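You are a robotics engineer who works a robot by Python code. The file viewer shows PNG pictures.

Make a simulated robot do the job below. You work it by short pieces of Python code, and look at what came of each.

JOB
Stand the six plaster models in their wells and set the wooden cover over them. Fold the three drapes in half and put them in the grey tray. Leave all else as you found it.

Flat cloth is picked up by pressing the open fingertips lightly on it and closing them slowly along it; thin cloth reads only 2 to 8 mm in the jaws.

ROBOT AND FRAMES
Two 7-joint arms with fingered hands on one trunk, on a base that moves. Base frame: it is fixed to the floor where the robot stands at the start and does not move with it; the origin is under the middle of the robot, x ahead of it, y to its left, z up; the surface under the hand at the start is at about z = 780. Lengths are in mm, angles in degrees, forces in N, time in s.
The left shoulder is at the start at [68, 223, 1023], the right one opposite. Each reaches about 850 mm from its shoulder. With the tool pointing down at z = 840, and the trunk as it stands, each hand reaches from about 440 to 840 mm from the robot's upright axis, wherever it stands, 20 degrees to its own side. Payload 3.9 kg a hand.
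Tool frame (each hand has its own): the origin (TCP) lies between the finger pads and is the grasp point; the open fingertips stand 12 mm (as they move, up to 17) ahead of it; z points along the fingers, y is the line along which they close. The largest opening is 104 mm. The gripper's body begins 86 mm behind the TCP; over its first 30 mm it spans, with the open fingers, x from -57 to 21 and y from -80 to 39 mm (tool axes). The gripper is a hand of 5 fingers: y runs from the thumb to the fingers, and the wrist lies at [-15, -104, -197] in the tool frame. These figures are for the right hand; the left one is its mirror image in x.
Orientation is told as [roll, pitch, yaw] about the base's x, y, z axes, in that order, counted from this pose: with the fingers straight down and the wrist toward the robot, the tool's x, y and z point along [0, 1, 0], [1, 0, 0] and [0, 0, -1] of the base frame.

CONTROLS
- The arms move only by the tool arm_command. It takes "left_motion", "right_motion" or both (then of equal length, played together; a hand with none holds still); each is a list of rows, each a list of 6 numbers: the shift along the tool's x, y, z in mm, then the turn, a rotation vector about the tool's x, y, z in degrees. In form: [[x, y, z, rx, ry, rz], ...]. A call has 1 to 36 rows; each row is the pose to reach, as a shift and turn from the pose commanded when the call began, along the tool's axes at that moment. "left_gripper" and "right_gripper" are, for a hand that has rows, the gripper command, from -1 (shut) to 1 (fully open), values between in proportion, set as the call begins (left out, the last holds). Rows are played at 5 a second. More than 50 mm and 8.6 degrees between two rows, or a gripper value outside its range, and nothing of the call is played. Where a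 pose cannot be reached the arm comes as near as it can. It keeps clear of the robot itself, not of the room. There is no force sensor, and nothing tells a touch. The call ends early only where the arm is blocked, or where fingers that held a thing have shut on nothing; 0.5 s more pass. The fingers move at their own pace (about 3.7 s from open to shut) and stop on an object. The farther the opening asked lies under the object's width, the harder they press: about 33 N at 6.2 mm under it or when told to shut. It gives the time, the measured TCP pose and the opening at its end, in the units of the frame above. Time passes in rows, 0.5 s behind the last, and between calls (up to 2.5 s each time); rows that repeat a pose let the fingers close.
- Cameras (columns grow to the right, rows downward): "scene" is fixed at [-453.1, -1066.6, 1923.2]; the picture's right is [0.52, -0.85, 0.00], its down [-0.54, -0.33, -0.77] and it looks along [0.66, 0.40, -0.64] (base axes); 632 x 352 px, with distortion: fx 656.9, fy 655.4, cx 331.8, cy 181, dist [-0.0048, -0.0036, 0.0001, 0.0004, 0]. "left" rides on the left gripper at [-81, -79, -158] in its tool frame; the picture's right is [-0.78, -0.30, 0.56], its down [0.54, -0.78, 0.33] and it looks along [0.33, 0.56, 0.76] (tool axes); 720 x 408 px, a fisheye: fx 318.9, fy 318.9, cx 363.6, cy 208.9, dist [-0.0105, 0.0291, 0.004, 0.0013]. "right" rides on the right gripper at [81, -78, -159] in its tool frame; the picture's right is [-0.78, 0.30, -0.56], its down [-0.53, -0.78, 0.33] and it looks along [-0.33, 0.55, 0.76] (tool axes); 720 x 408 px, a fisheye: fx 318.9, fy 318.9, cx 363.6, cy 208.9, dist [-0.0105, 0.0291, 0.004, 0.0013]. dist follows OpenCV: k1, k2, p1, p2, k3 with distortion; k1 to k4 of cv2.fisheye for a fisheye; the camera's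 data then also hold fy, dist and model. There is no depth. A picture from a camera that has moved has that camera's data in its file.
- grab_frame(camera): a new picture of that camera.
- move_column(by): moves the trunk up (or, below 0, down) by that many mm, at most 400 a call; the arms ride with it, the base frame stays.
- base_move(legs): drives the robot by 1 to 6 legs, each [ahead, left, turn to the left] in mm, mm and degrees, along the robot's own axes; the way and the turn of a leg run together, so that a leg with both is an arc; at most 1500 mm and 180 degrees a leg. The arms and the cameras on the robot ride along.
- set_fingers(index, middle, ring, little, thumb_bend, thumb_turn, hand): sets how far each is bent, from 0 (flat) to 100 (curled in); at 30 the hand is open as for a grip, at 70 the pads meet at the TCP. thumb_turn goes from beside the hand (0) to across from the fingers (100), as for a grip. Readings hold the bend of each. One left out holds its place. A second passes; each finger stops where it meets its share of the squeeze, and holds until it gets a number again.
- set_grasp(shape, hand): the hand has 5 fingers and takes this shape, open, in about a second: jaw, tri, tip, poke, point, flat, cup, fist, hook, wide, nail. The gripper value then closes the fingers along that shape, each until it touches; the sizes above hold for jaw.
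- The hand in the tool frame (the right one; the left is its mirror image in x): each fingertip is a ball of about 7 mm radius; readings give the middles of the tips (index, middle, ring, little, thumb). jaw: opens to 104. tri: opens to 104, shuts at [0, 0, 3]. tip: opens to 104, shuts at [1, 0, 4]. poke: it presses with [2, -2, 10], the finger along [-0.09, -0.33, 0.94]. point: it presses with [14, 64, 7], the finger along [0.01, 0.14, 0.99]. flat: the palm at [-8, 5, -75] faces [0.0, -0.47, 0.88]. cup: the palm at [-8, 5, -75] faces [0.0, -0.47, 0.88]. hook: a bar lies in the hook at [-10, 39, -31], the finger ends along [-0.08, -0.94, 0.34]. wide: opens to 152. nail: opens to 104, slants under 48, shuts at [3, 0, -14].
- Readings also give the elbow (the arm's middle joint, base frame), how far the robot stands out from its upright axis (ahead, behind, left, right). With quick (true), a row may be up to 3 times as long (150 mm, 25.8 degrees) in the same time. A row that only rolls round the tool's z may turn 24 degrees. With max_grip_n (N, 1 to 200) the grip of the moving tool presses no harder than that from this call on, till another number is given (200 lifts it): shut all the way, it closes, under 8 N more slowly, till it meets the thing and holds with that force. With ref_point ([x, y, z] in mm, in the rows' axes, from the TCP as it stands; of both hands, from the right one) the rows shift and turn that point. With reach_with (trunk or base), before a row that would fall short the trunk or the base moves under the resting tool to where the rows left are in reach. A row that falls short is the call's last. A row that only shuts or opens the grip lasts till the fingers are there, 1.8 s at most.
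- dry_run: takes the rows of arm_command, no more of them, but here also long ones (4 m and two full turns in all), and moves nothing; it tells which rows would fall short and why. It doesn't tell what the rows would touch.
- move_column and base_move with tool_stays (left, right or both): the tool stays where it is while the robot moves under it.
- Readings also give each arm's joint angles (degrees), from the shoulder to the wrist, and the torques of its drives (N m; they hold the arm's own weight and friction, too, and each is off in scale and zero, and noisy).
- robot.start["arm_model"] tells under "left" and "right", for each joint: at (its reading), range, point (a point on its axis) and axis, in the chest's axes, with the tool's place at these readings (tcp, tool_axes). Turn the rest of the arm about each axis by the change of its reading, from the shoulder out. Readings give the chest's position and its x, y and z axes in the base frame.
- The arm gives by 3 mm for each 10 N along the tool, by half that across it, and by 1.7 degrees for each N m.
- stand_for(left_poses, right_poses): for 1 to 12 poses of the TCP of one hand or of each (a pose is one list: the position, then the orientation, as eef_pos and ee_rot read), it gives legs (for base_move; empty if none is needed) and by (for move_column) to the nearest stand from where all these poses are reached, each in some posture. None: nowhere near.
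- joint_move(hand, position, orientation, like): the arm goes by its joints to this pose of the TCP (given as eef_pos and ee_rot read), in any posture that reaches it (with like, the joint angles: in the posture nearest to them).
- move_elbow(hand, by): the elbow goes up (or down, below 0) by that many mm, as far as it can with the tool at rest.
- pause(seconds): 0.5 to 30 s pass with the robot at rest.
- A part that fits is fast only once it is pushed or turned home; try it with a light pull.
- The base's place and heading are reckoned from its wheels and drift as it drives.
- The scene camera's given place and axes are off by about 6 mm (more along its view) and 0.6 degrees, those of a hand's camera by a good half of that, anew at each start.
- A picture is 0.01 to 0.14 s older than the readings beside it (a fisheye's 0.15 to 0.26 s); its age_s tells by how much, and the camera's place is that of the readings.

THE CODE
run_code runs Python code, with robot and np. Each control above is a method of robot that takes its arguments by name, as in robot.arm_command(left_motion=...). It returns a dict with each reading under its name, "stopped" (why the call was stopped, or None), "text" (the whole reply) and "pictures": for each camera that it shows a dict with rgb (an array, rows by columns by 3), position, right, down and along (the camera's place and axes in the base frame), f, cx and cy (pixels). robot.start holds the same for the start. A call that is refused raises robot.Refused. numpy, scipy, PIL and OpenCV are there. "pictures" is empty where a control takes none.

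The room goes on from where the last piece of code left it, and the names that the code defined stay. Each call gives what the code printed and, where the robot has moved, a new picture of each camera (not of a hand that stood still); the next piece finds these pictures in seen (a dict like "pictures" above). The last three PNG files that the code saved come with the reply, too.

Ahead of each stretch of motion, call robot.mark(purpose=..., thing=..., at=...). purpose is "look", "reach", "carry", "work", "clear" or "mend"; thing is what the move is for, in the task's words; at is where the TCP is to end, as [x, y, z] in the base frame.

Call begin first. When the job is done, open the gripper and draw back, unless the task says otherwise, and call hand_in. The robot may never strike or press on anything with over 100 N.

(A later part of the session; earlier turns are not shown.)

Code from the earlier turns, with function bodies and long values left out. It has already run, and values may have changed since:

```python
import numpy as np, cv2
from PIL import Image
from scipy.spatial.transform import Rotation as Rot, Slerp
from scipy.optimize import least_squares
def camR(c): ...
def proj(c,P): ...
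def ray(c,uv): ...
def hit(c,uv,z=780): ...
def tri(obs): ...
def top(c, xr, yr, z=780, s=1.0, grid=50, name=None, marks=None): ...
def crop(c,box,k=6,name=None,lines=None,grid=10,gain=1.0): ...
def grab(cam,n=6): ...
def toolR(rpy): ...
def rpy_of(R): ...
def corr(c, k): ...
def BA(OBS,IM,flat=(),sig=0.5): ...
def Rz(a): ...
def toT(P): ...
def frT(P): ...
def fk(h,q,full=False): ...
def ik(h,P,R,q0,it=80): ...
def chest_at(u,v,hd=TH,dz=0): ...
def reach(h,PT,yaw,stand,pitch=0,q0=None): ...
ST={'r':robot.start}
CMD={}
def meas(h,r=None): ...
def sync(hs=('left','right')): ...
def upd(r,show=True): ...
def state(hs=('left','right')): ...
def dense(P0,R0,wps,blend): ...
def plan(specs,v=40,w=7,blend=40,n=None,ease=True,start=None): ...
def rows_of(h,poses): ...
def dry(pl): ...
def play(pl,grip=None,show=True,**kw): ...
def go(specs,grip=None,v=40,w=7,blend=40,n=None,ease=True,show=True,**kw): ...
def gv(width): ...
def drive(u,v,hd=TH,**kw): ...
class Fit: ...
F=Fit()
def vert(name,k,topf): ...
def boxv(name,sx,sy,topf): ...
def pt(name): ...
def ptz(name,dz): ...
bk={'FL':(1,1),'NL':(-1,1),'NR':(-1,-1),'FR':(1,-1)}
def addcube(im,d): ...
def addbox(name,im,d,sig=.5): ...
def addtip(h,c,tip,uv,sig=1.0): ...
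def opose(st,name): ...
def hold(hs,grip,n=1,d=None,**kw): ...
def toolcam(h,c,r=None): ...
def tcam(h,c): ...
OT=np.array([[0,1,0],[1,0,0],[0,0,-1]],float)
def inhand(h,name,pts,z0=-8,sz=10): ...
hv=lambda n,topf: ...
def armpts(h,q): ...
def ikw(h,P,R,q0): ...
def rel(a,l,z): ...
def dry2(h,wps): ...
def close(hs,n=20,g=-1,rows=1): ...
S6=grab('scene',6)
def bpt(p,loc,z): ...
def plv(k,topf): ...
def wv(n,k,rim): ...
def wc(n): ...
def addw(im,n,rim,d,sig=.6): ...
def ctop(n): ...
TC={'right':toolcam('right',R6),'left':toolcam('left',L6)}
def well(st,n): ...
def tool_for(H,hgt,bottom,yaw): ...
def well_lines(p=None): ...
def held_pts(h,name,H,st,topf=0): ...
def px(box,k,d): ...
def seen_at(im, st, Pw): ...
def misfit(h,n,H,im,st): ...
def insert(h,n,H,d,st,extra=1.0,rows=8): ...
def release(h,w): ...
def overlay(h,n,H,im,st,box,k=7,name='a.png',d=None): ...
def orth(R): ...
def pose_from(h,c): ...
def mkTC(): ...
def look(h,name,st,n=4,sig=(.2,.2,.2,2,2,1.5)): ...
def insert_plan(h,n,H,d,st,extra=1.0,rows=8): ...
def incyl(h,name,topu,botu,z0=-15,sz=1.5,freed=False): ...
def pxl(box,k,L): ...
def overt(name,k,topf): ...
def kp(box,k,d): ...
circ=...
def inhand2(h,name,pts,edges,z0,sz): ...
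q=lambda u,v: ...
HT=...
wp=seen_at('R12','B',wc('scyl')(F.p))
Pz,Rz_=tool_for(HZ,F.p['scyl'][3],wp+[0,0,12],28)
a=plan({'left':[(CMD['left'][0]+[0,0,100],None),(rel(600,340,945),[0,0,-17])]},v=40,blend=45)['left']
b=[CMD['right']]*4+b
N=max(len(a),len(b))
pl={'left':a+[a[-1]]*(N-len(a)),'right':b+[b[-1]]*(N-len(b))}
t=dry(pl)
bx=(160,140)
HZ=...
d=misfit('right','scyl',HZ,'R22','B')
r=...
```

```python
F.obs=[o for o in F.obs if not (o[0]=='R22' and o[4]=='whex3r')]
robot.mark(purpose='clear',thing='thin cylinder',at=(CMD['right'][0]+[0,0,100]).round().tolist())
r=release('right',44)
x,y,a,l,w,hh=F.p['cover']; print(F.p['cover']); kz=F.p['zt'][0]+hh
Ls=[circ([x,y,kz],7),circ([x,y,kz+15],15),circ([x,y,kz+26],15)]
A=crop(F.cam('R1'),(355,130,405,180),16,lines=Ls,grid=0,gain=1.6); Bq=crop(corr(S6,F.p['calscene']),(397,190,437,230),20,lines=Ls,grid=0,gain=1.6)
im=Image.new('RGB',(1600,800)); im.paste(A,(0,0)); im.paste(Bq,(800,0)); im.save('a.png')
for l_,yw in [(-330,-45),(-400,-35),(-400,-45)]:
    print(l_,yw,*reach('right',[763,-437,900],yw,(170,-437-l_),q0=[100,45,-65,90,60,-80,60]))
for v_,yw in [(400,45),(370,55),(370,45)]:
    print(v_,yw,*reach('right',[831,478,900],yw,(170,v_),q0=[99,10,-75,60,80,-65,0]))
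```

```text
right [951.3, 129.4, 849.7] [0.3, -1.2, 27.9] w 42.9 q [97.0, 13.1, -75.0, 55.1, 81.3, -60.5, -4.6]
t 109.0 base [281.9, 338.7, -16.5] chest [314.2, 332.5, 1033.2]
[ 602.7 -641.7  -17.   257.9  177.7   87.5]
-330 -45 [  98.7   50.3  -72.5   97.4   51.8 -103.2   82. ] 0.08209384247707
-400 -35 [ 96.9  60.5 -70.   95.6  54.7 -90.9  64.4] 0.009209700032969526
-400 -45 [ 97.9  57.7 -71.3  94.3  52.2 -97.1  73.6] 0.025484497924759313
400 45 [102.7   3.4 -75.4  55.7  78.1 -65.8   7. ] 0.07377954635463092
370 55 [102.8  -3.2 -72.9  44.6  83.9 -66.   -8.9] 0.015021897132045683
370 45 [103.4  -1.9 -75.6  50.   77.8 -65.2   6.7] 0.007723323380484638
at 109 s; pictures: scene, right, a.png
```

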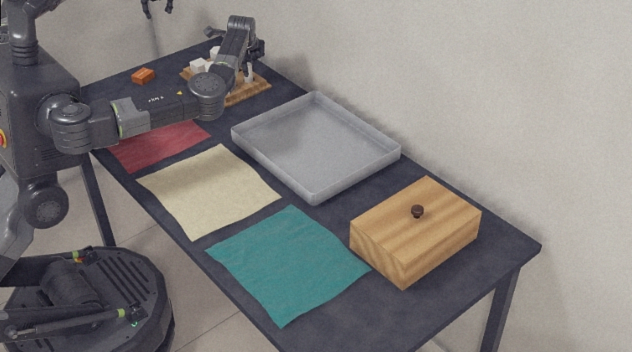

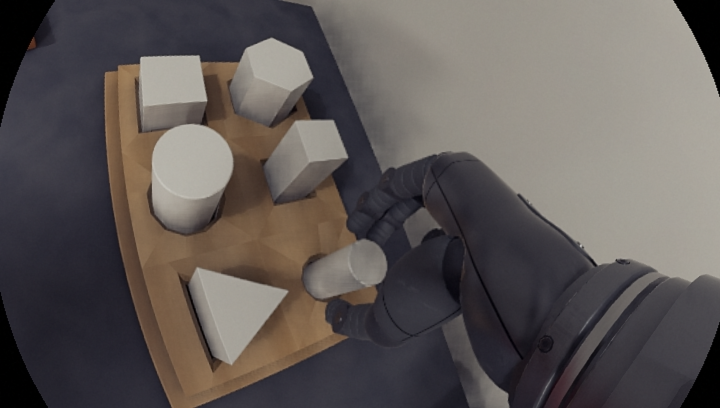

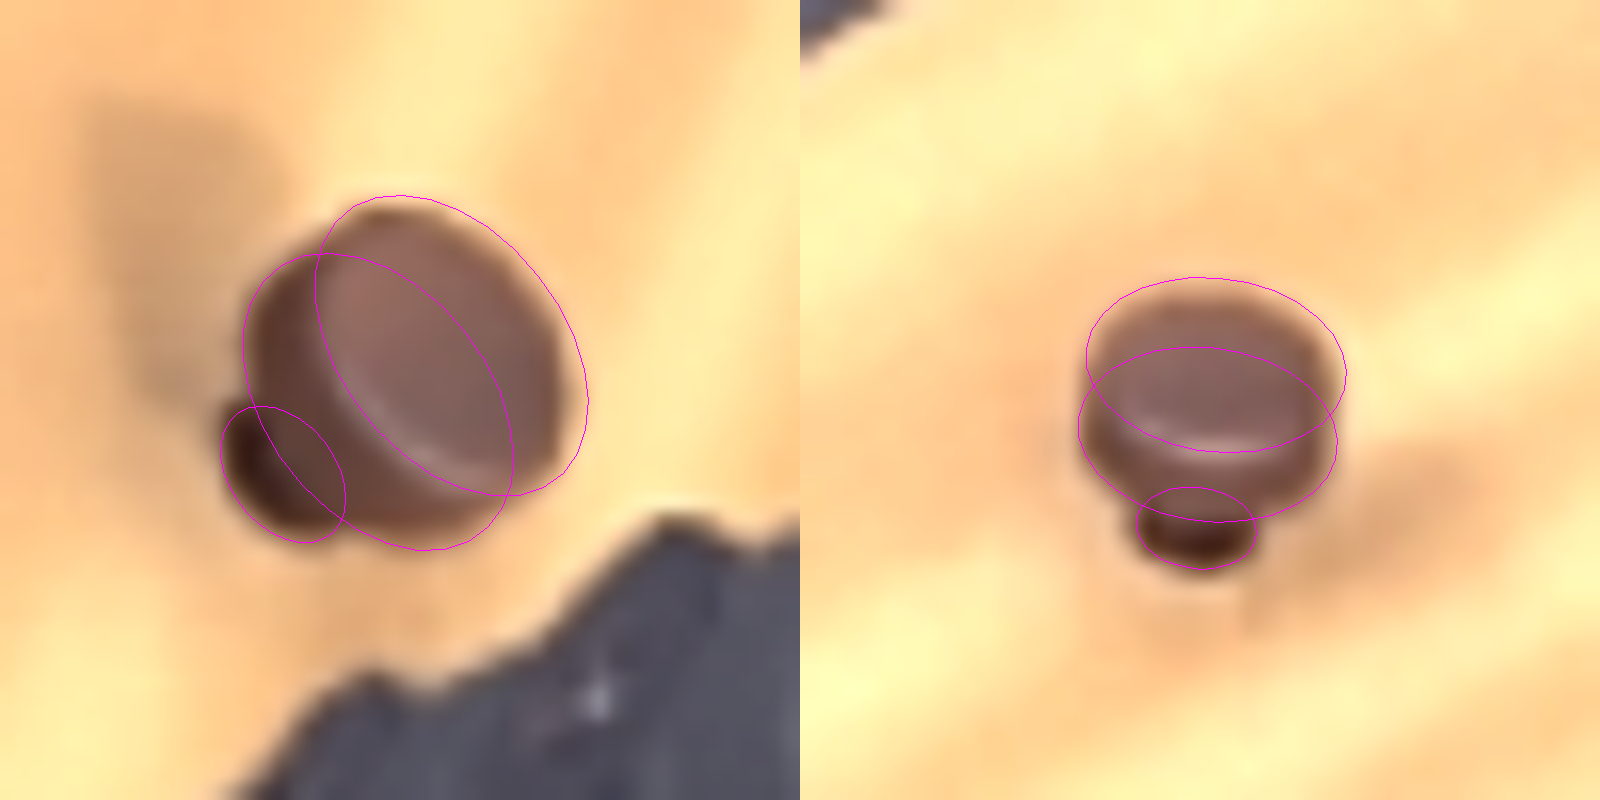

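```python
sync()
pl=plan({'right':[(CMD['right'][0]+[0,0,100],None),(rel(593,-398,950),[0,0,-57])]},v=40,blend=45)
t=dry(pl); print(len(pl['right']),t)
if t.startswith('every'):
    robot.mark(purpose='reach',thing='knob of the wooden cover',at=[603,-642,884])
    r=play(pl,{'right':gv(54)})
    L24=look('left','L24','B')
    if not r['stopped']:
        r=drive(170,-39); F.add_stand('C',ST['r']['robot x, y, heading'],(8,8,.7))
        R25=look('right','R25','C'); L25=look('left','L25','C')
        def cover_lines(p=None):
            p=p or F.p; Ls=[]
            for tf in (0,1):
                c=[boxv('cover',*bk[k],tf)(p) for k in ('FL','NL','NR','FR','FL')]; Ls.append(np.concatenate([np.linspace(c[i],c[i+1],20) for i in range(4)]))
            x,y=p['cover'][:2]; kz=p['zt'][0]+p['cover'][5]
            return Ls+[circ([x,y,kz+14],15),circ([x,y,kz+25],15)]
        crop(F.cam('R25'),(80,60,520,408),4,'a.png',lines=cover_lines(),grid=20)
        crop(L24,(470,0,720,260),5,'b.png',grid=0,gain=1.2)
```

```text
17 every row is in reach
right fingertips at the last pose, as now bent (base frame): [[761.0, -231.0, 947.0], [746.0, -241.0, 947.0], [713.0, -219.0, 1008.0], [702.0, -225.0, 1014.0], [721.0, -186.0, 948.0]]
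right [737.6, -211.1, 951.5] [-0.2, 0.0, -57.0] w 54.3 q [111.0, 58.2, -80.3, 92.1, 59.9, -95.4, 68.1]
t 113.6 base [281.9, 338.7, -16.5] chest [313.7, 331.1, 1031.7]
right err [0.2 0.2 1.5] rows 17
left [819.7, 55.7, 944.8] [-0.2, -0.1, -17.8] w 54.3 q [111.5, 61.4, -81.9, 94.1, 76.1, -74.7, 33.3]
right [596.8, -646.6, 950.8] [-0.1, 0.0, -57.5] w 54.3 q [110.9, 58.1, -80.3, 92.0, 59.8, -95.3, 68.0]
t 116.7 base [148.6, -93.3, -17.1] chest [177.9, -99.9, 1031.7]
base in table frame [169.4 -45.8   0. ]
at 117 s; pictures: scene, right, left, a.png, b.png
```

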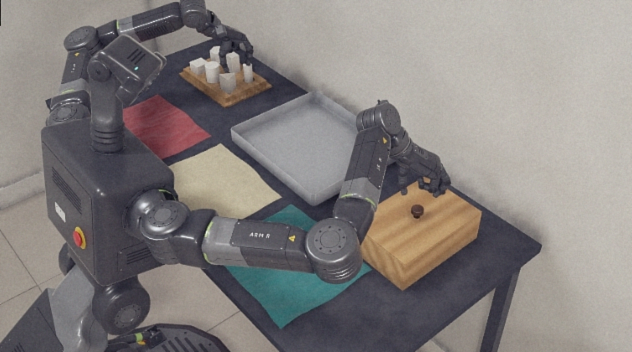

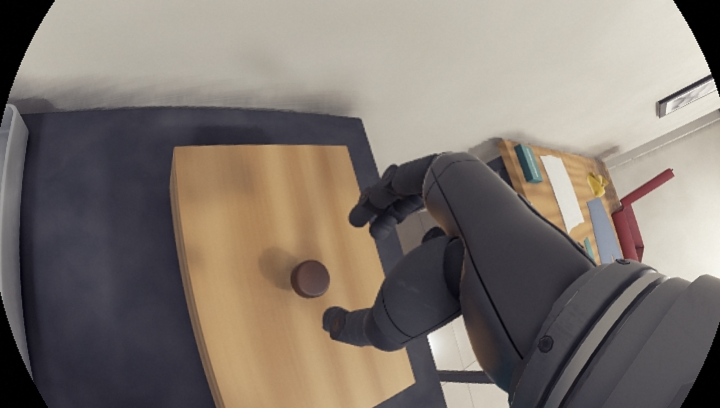

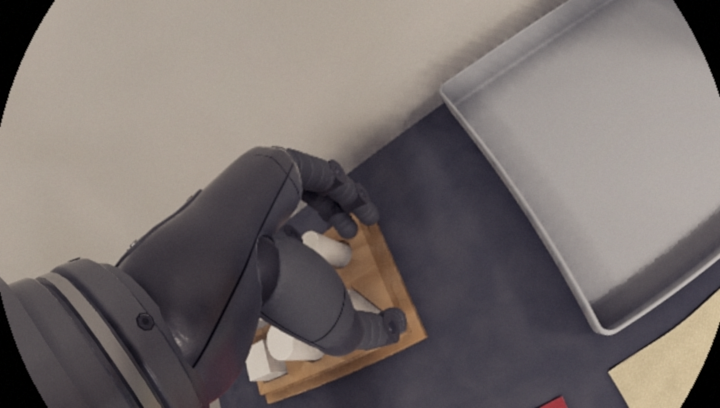

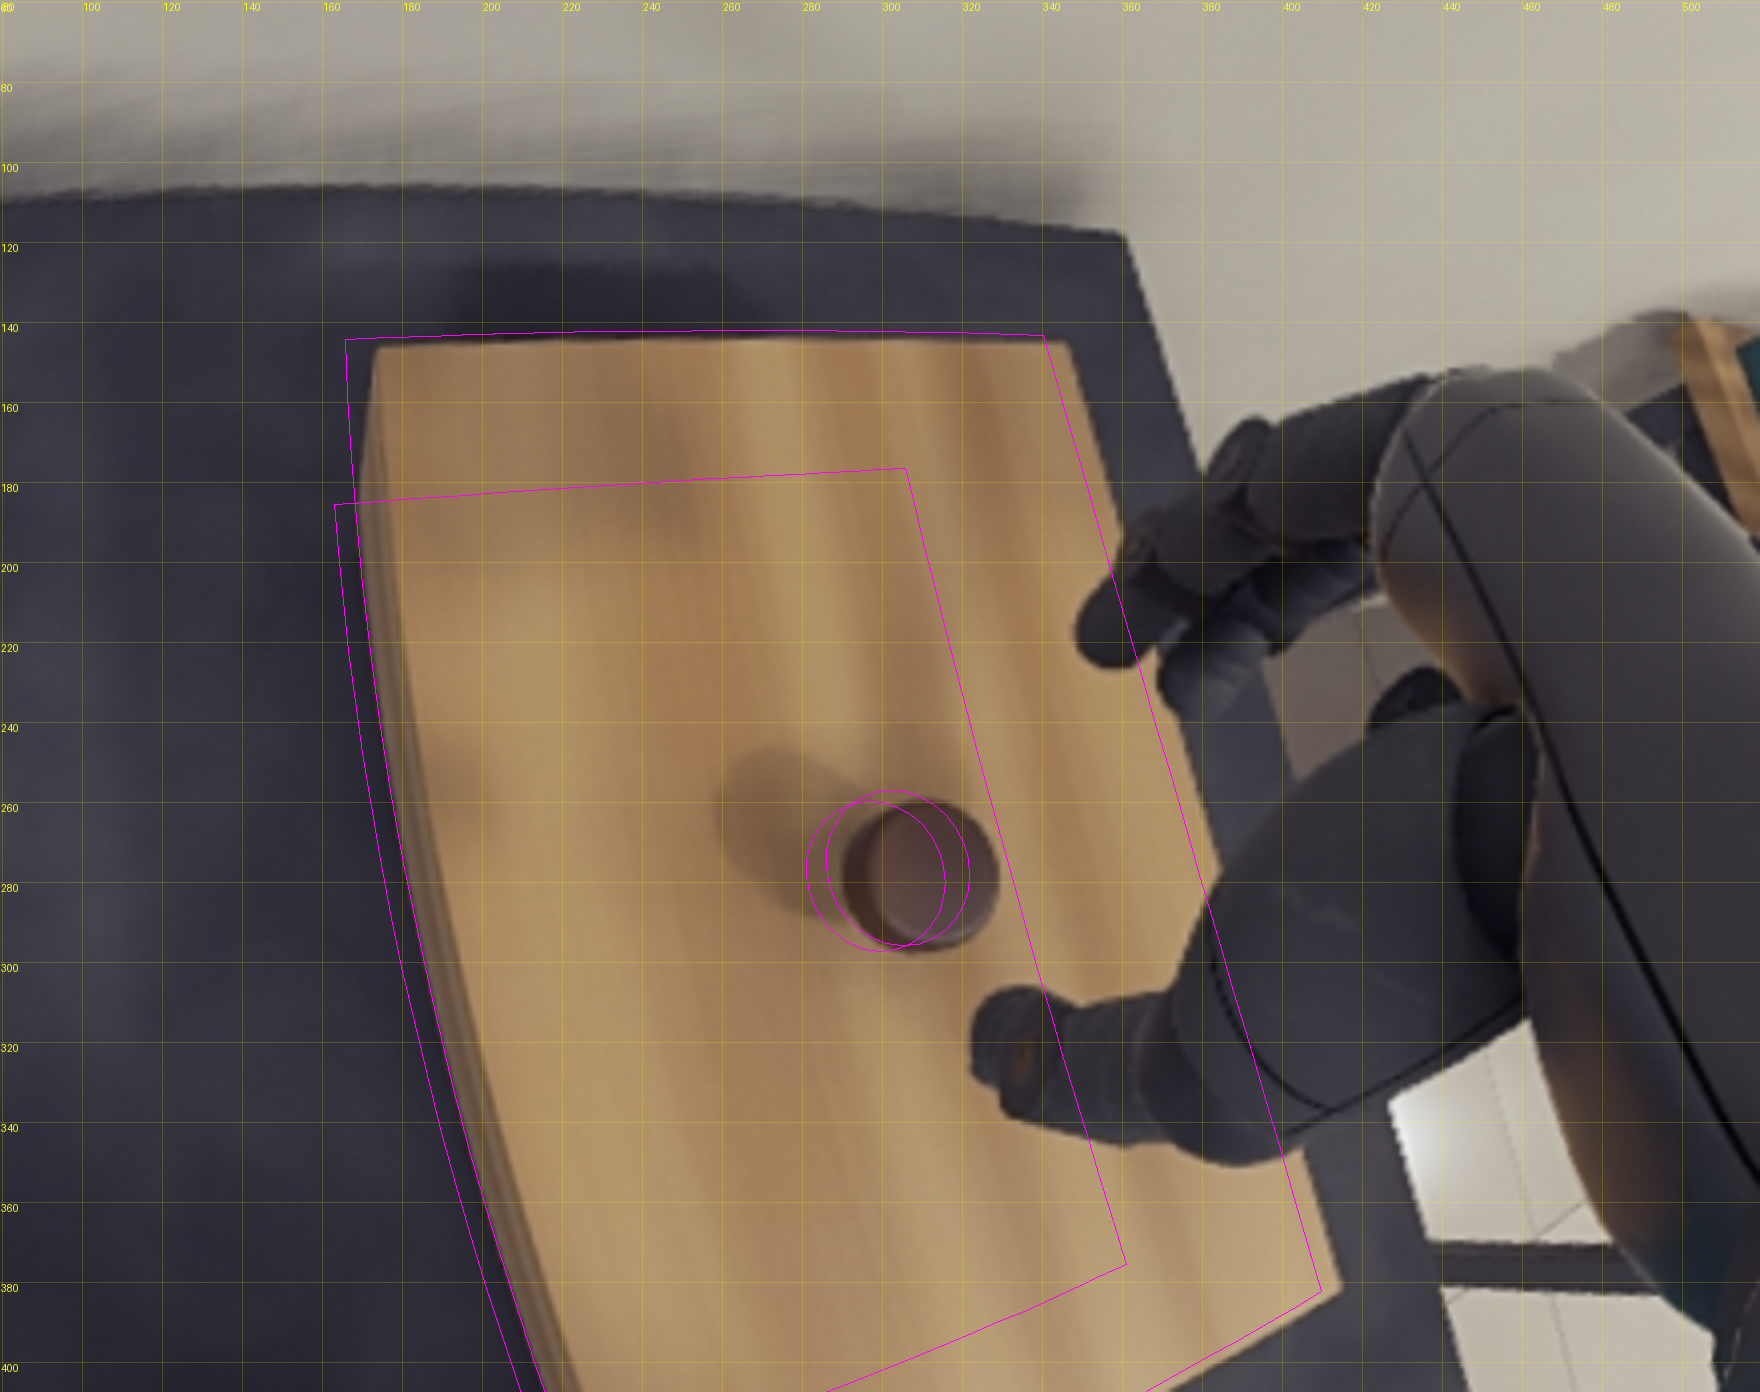

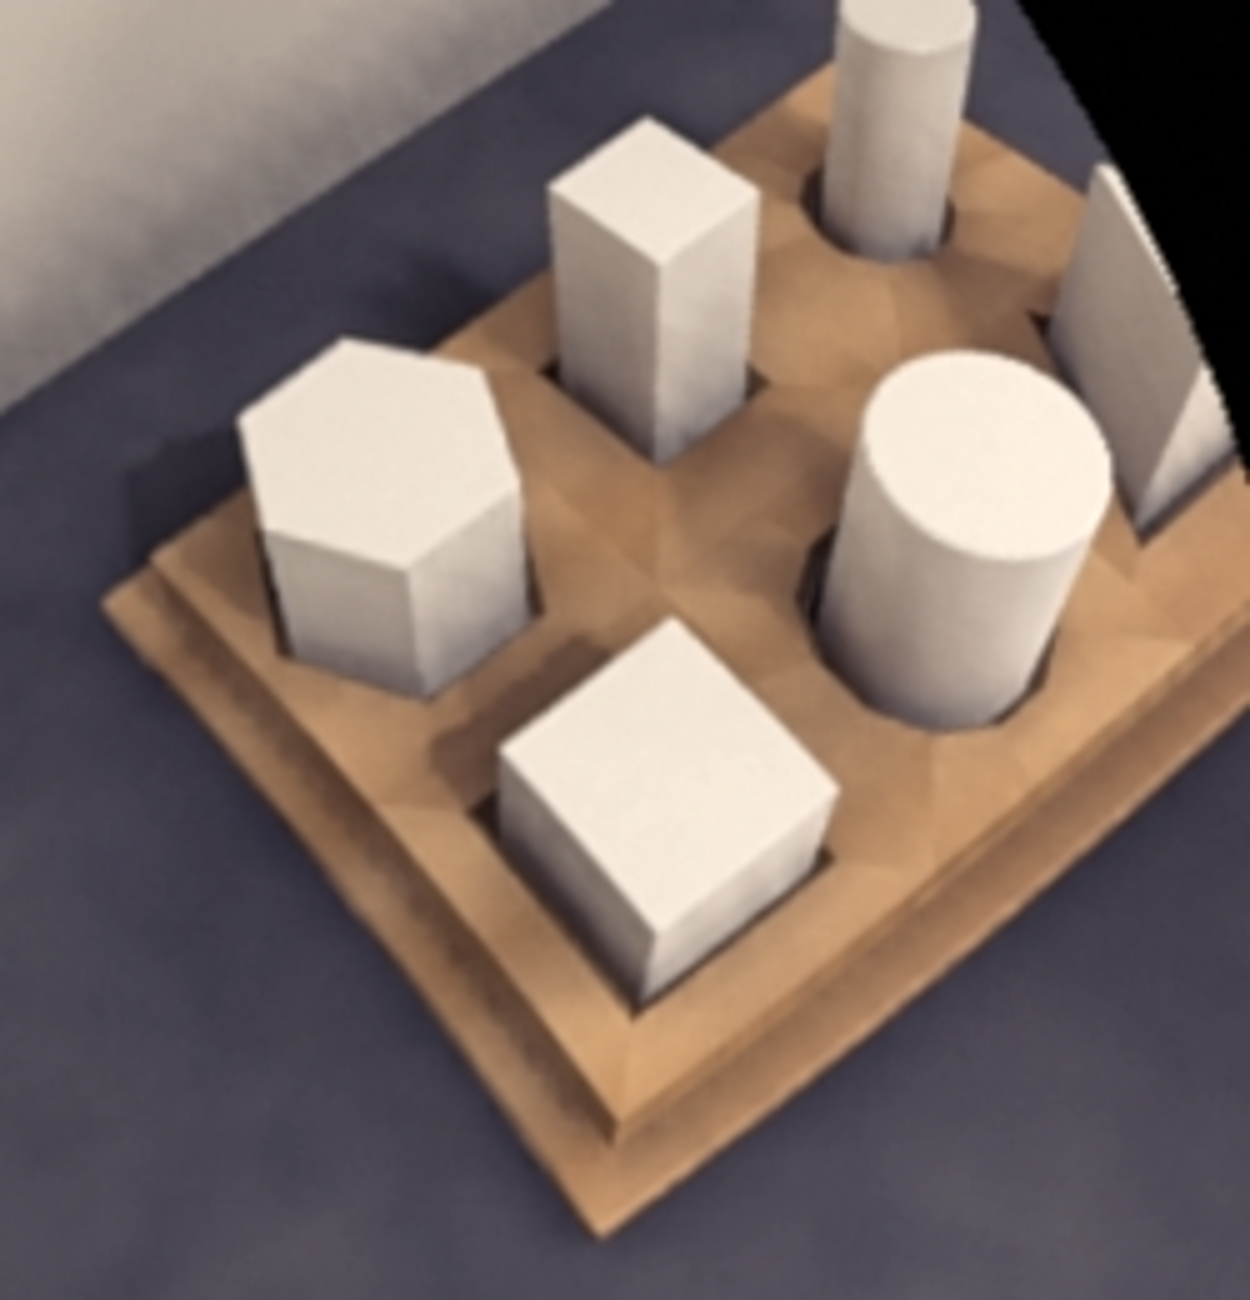

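```python
bx=(80,60)
addbox('cover','R25',px(bx,4,{'TFL':(377,346),'TFR':(1068,342),'TNR':(1343,1291)}))
knob=lambda p:np.array([p['cover'][0],p['cover'][1],p['zt'][0]+p['cover'][5]+25])
F.add('R25',knob,px(bx,4,{0:(931,874)})[0],.7,tag='knob')
F.add('L25',plv('NR',1),(427,336.5),1,tag='pl'); F.add('L25',plv('NL',1),(267.5,403),1,tag='pl')
F.solve(free=['stC','imR25','imL25'],only=['R25','L25']); F.show('stC','imR25','imL25')
gk=seen_at('R25','C',knob(F.p)); print(gk); yc=opose('C','cover')[1]; print(yc)
gk[2]-=8.0; sync()
r=go({'right':[(gk+[0,0,32],[0,0,yc-40]),(gk,None)]},v=16,blend=10)
R26=look('right','R26','C',3); F.p['imR26']=F.p['imR25'].copy()
crop(F.cam('R26'),(280,170,460,360),6,'a.png',lines=cover_lines(),grid=10,gain=1.3)
```

```text
R25 n 4 rms 0.24 []
L25 n 2 rms 0.43 []
stC [3.51, 4.37, 0.13] +- [1.77, 2.18, 0.15]
imR25 [0.04, 0.05, 0.04, 0.13, 0.41, 0.51] +- [0.18, 0.18, 0.14, 1.46, 1.7, 1.08]
imL25 [-0.02, -0.0, 0.01, -0.6, 0.34, 0.46] +- [0.19, 0.18, 0.18, 1.64, 1.77, 1.52]
[ 598.5 -647.   892.8]
-17.086771897125836
right [599.2, -646.1, 884.6] [0.3, 0.1, -57.0] w 54.3 q [103.2, 60.2, -81.4, 95.2, 56.1, -88.6, 72.4]
t 118.5 base [148.6, -93.4, -17.1] chest [178.0, -99.6, 1031.7]
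right err [ 0.7  0.9 -0.2] rows 7
at 119 s; pictures: scene, right, a.png
```

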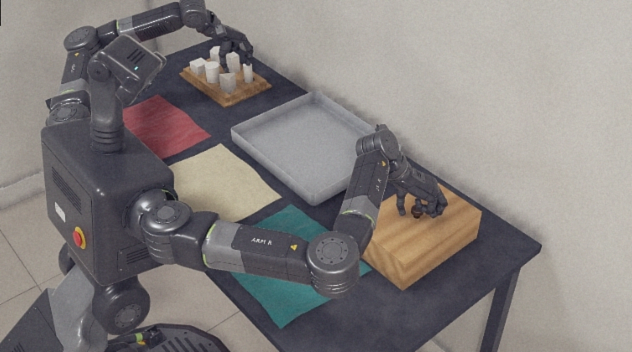

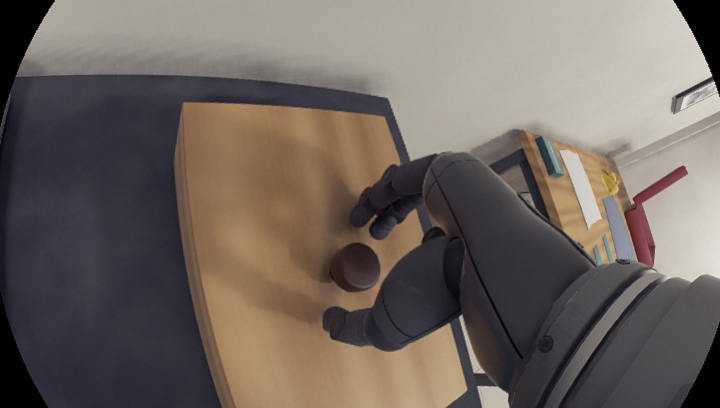

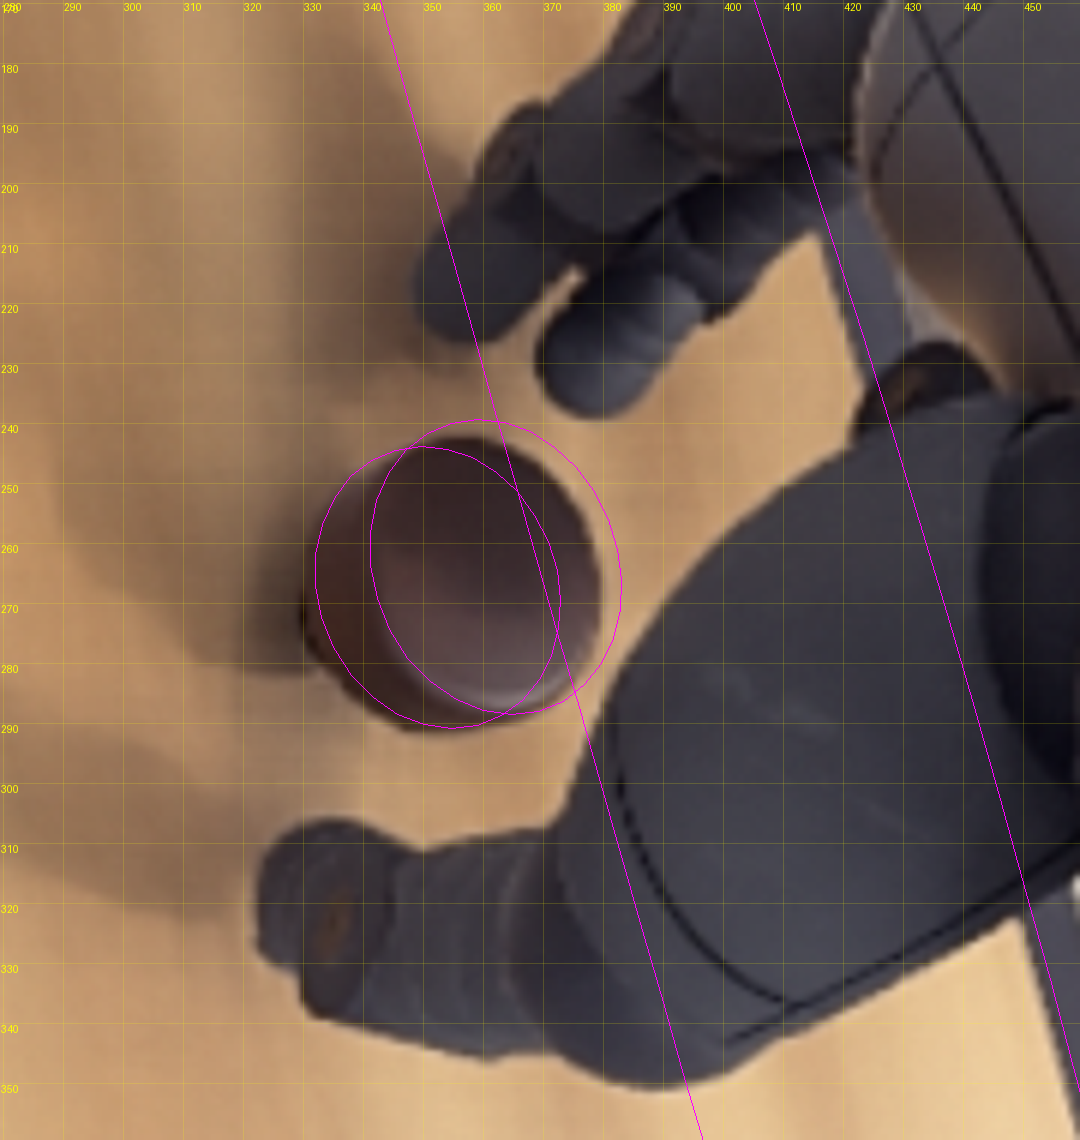

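```python
def tiles(c,pts,rad=12,k=16,name='a.png',lines=None,gain=1.2):
    ims=[crop(c,(int(u)-rad,int(v)-rad,int(u)+rad,int(v)+rad),k,grid=4,gain=gain,lines=lines) for u,v in pts]
    n=min(4,len(ims)); w=ims[0].width; im=Image.new('RGB',(n*(w+6),-(-len(ims)//n)*(w+6)))
    for i,a in enumerate(ims): im.paste(a,((i%n)*(w+6),(i//n)*(w+6)))
    im.save(name)
tiles(F.cam('R26'),[(183,102),(385,116),(467,390),(174,160)],lines=cover_lines())
```

```text
at 119 s; pictures: a.png
```

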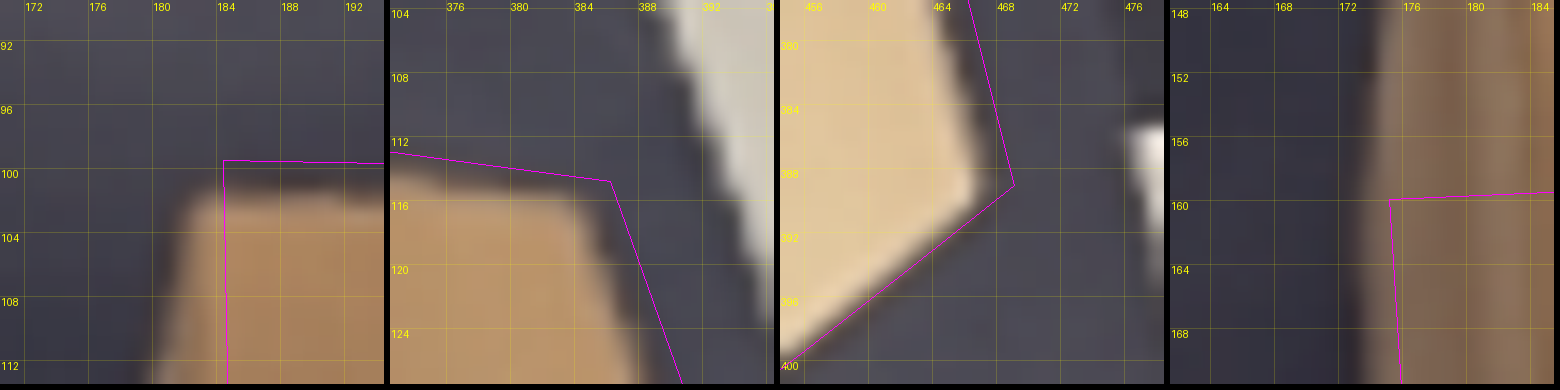

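```python
addbox('cover','R26',dict(TFL=(182.3,101.4),TFR=(384.6,115.6),TNR=(467.4,390)))
F.solve(free=['imR26'],only=['R26']); P,R=meas('right'); kt=R.T@(seen_at('R26','C',knob(F.p))-P); print('knob top in tool',kt)
r=close(['right'],30); print(r['right_joint torques'])
if 10<r['right_width']<30:
    robot.mark(purpose='carry',thing='wooden cover over the models',at=[934,215,891])
    r=go({'right':[(CMD['right'][0]+[0,0,20],None),(CMD['right'][0]+[0,0,125],None)]},v=18)
    print(r['right_joint torques'],r['right_fingertips'])
    R27=look('right','R27','C'); S27=grab('scene',6)
    tiles(R27,[(183,102),(385,116),(467,390),(174,160),(235,396),(355,265)],rad=14,k=14)
    crop(S27,(320,120,520,300),6,'b.png',grid=0)
```

```text
R26 n 3 rms 0.11 []
knob top in tool [ 0.1 -0.6 -7. ]
right [598.7, -647.0, 884.5] [0.4, 0.1, -57.0] w 15.2 q [103.1, 60.5, -81.3, 95.3, 56.2, -88.5, 72.3]
t 121.7 base [148.6, -93.4, -17.1] chest [178.3, -99.9, 1031.7]
right tips [[8.0, 13.7, 4.5], [-9.6, 12.6, 2.9], [-0.8, -15.7, 2.2]]
[16.16, 0.6, 8.43, 0.12, -1.13, 0.46, 0.04]
right [599.0, -646.6, 1010.1] [0.3, 0.1, -57.0] w 14.4 q [115.7, 54.8, -76.5, 86.5, 61.2, -100.7, 62.6]
t 124.7 base [148.6, -93.4, -17.1] chest [178.4, -100.0, 1031.9]
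right err [0.5 0.4 0.3] rows 9
[16.45, -1.73, 7.61, -0.39, -1.02, 0.47, 0.09] [[8.0, 13.7, 4.5], [-7.6, 11.8, 2.6], [-25.1, -3.4, -64.9], [-37.5, -6.1, -71.3], [-0.8, -15.7, 2.2]]
at 125 s; pictures: scene, right, a.png, b.png
```

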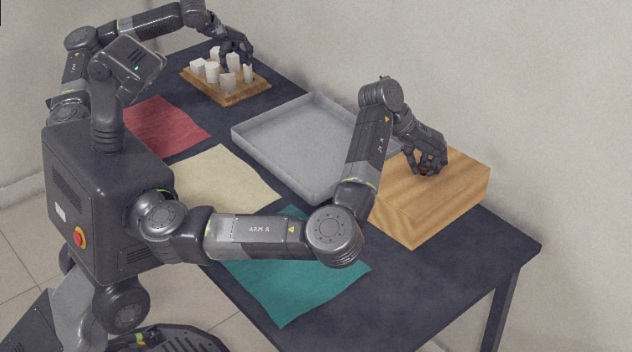

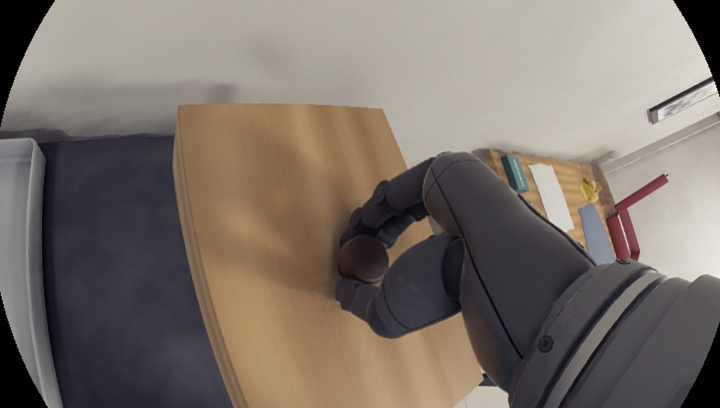

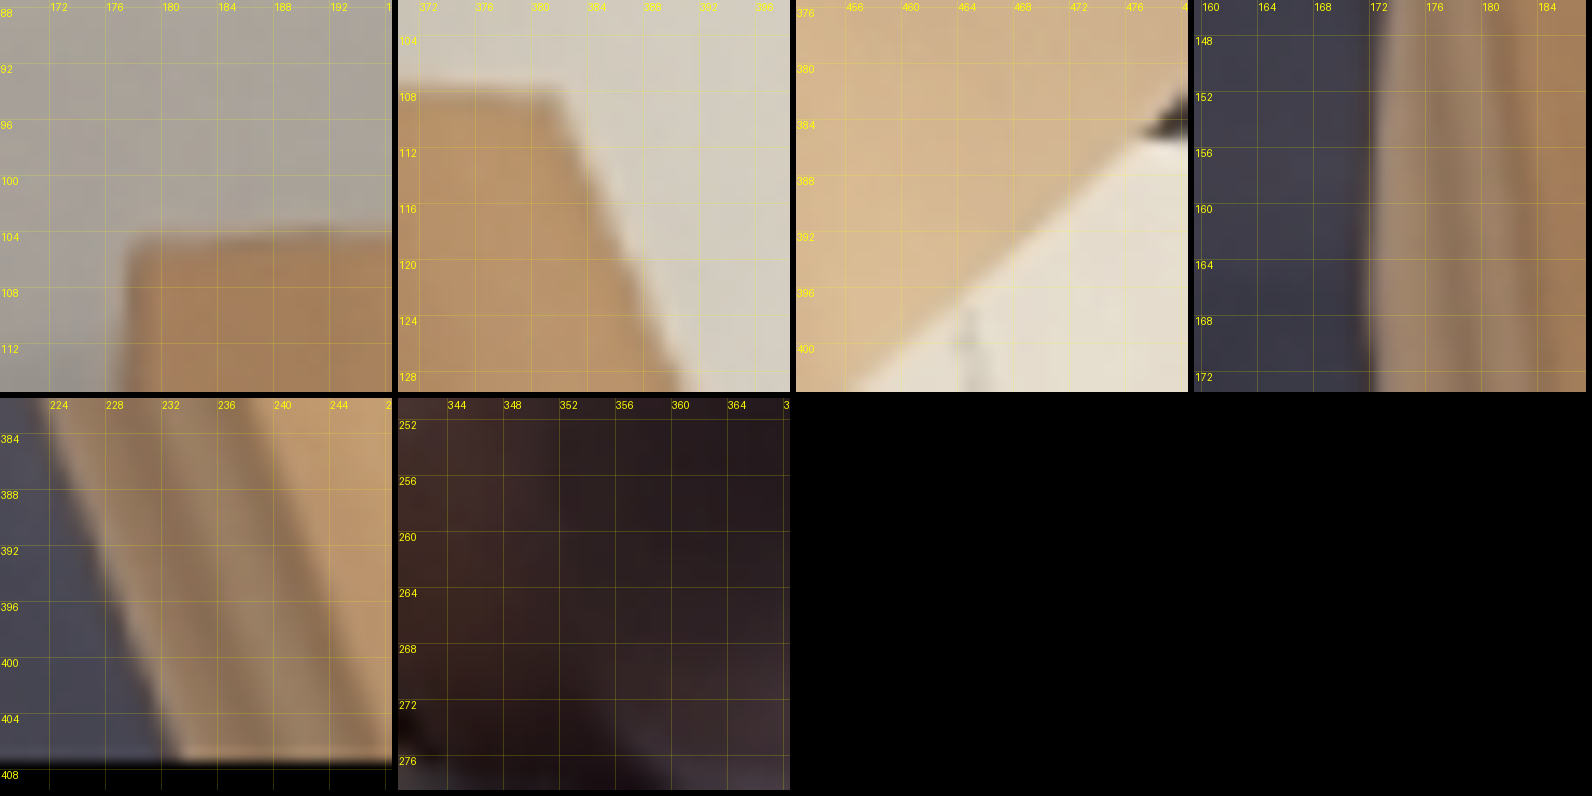

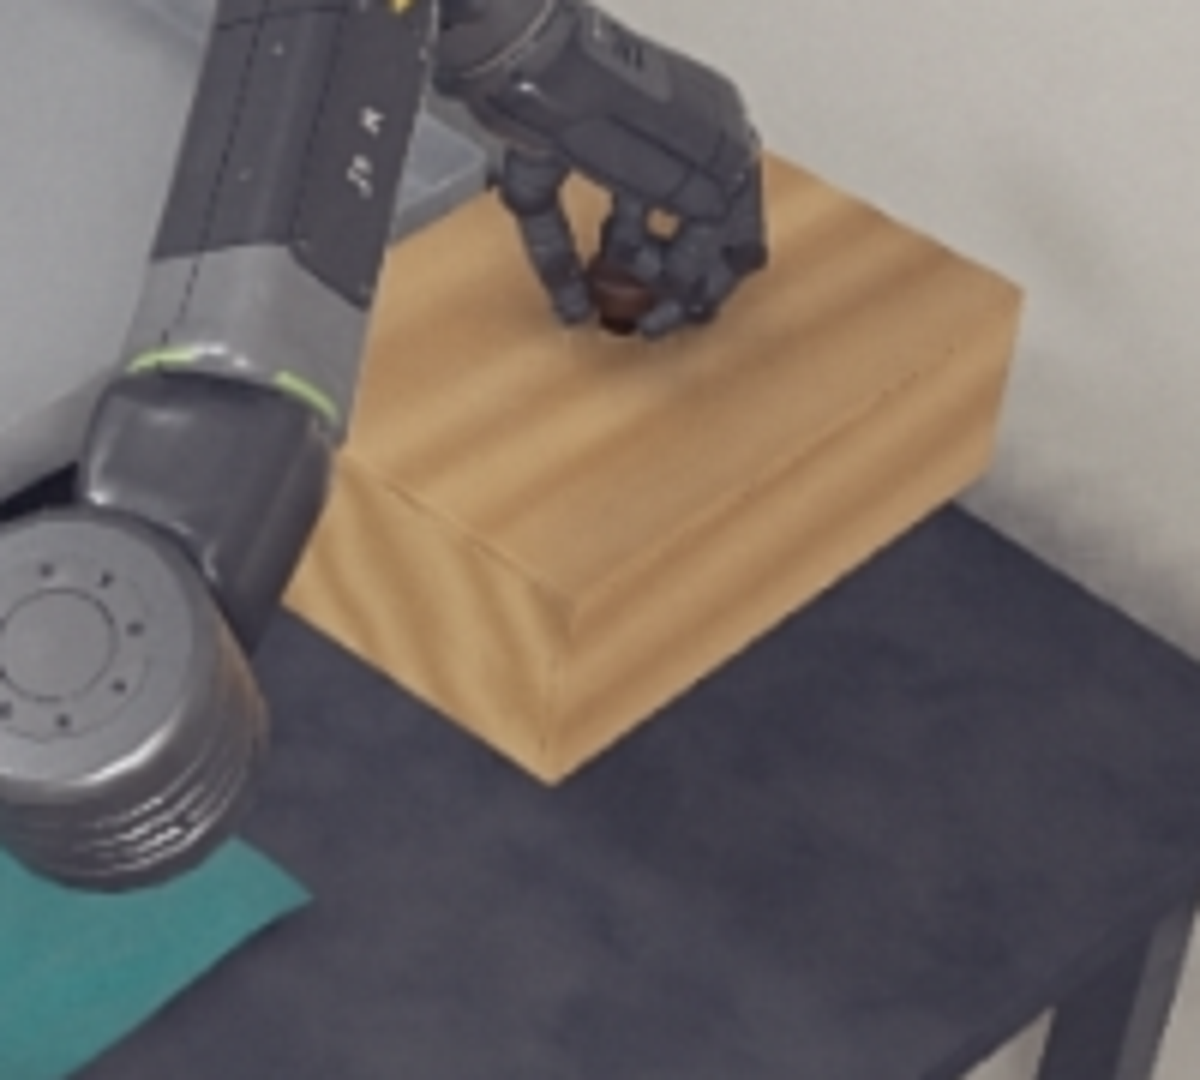

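```python
def cv_(k):
    l,w,hh=F.p['cover'][3:]; sx,sy=bk[k[1:]]; return np.array([sx*l/2,sy*w/2,0 if k[0]=='T' else -hh])
def fitcover(views,x0,h='right',prior=None):
    # views: list of (camera in the tool frame, points {name:uv}, edges [(a,b,uv)], sigma)
    def T(x): return OT@Rot.from_euler('xyz',x[3:],degrees=True).as_matrix(),x[:3]
    def res(x):
        R,t=T(x); e=[]
        for c,pts,edges,sg in views:
            for k,uv in pts.items(): e+=list((proj(c,R@(cv_(k) if k!='K' else np.array([0,0,25.]))+t)[0]-uv)/sg/(2 if k=='K' else 1))
            for a,b,uv in edges:
                n=np.cross(R@cv_(a)+t-c['position'],R@cv_(b)+t-c['position']); e.append(ray(c,uv)[0]@n/np.linalg.norm(n)*c['f']/sg)
        return np.r_[e,(x-x0)/(prior if prior is not None else [3,3,4,10,10,10])]
    o=least_squares(res,x0,loss='soft_l1'); sd=np.sqrt(np.diag(np.linalg.inv(o.jac.T@o.jac))); print('cover',np.round(o.x,2).tolist(),'sd',np.round(sd,2).tolist(),'\n res',o.fun); return T(o.x),o.x
def intool(c,h,st):
    P,R=meas(h); Rs=Rz(F.p['st'+st][2]); o=dict(c); o['position']=R.T@(F.o_of(st,c['position'])-P)
    for k in ('right','down','along'): o[k]=R.T@Rs.T@c[k]
    return o
vs=[(TC['right'],dict(TFL=(177.2,104.6),TFR=(382,107.7),BFL=(171.7,166),K=(367.5,259)),[('TNR','TNL',(472,390.5)),('TNR','TNL',(460,400.8)),('TFR','TNR',(390.5,128)),('BFL','BNL',(225,387.5)),('BFL','BNL',(233.3,407))],.5),
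    (intool(F.cam('S0'),'right','C'),px((320,120),6,dict(TFR=(1025,291),TNR=(575,600),BNR=(552,789),BFR=(990,470),BNL=(280,603))),[],1.0)]
HK,xk=fitcover(vs,np.array([0,0,13,0,0,40.]))
P,R=meas('right'); print('cover rpy',Rot.from_matrix(R@HK[0]).as_euler('xyz',degrees=True)); print([(P+R@(HK[0]@cv_('B'+k)+HK[1]))[2].round(1) for k in bk])
```

```text
cover [-0.8, 1.87, 11.49, -1.32, 1.9, 42.71] sd [0.41, 0.33, 0.45, 0.25, 0.23, 0.15] 
 res [ -0.5  -0.3   0.4   0.7   0.6   1.8   0.5   0.   -0.9  -0.8   0.4   0.7  -0.6  -0.2  -1.3  -0.4  -0.9  -0.3  -1.3  -0.4  -1.1 -14.7 -10.5  -0.3   0.6  -0.4
  -0.1   0.2   0.3]
cover rpy [ -1.1   1.8 -14.3]
[np.float64(905.4), np.float64(913.4), np.float64(916.9), np.float64(908.9)]
at 125 s; pictures: none, as the robot has not moved
```

```python
sync()
def tool_cover(topc,yaw,H=None):
    Ro,to=H or HK; R=Rz(yaw)@Ro.T; return np.array(topc)-R@to,R
Pk,Rk=tool_cover(rel(660,86,996),ST['r']['robot x, y, heading'][2]+1.3+90); print(Pk,rpy_of(Rk))
pl=plan({'right':[(Pk,Rk)]},v=30,w=5)
t=dry(pl); print(len(pl['right']),t)
if t.startswith('every'):
    r=play(pl)
    if not r['stopped'] and r['right_width']>8:
        r=drive(170,390); F.add_stand('D',ST['r']['robot x, y, heading'],(8,8,.7))
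        R28=look('right','R28','D'); L28=look('left','L28','D'); S28=grab('scene',6)
```

```text
[ 802.8 -206.  1007.5] [ 2.3 -0.5 31.5]
20 every row is in reach
right fingertips at the last pose, as now bent (base frame): [[812.0, -191.0, 1003.0], [819.0, -207.0, 1003.0], [815.0, -232.0, 1071.0], [820.0, -244.0, 1076.0], [791.0, -215.0, 1004.0]]
right [805.3, -206.4, 1006.5] [2.2, -0.3, 31.3] w 14.4 q [113.3, -2.0, -70.0, 40.9, 87.7, -74.3, -4.0]
t 129.9 base [148.6, -93.4, -17.1] chest [179.9, -98.0, 1031.6]
right err [ 2.5 -0.4 -1. ] rows 20
left [949.3, 482.3, 943.8] [-0.3, -0.1, -17.6] w 54.3 q [111.6, 61.5, -81.9, 94.4, 76.0, -74.9, 33.5]
right [934.7, 218.8, 1006.2] [2.1, -0.3, 31.5] w 12.9 q [113.3, -2.0, -70.0, 41.1, 87.6, -74.3, -3.9]
t 133.2 base [277.6, 336.1, -17.2] chest [309.2, 325.0, 1031.6]
base in table frame [167.2 402.6   0. ]
at 133 s; pictures: scene, right, left
```

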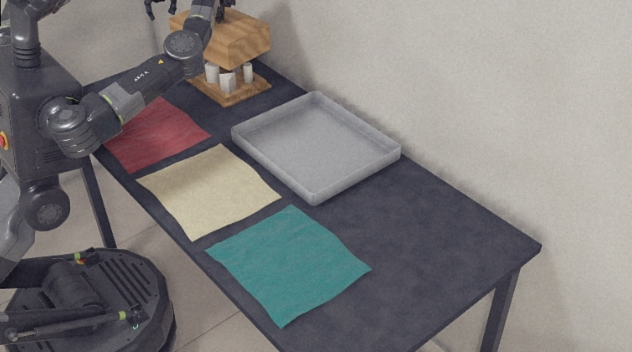

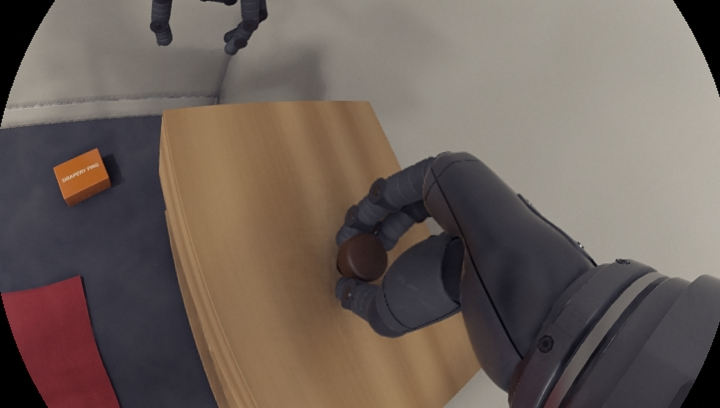

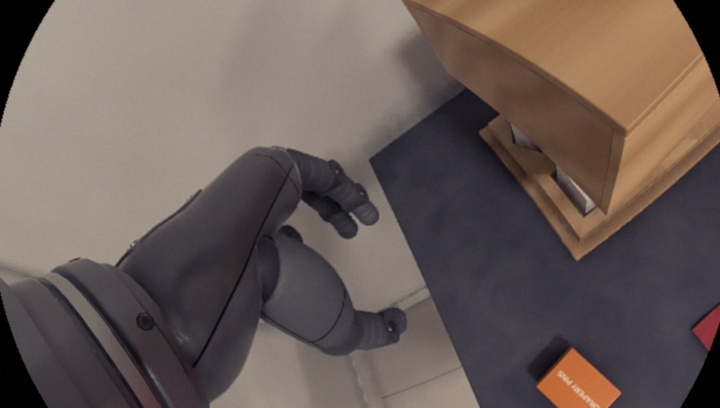

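```python
crop(L28,(390,0,720,280),6,'a.png',grid=10,gain=1.25)
crop(R28,(140,80,500,408),5,'b.png',grid=10,gain=1.1)
crop(S28,(160,0,290,120),12,'c.png',grid=5)
```

```text
at 133 s; pictures: a.png, b.png, c.png
```

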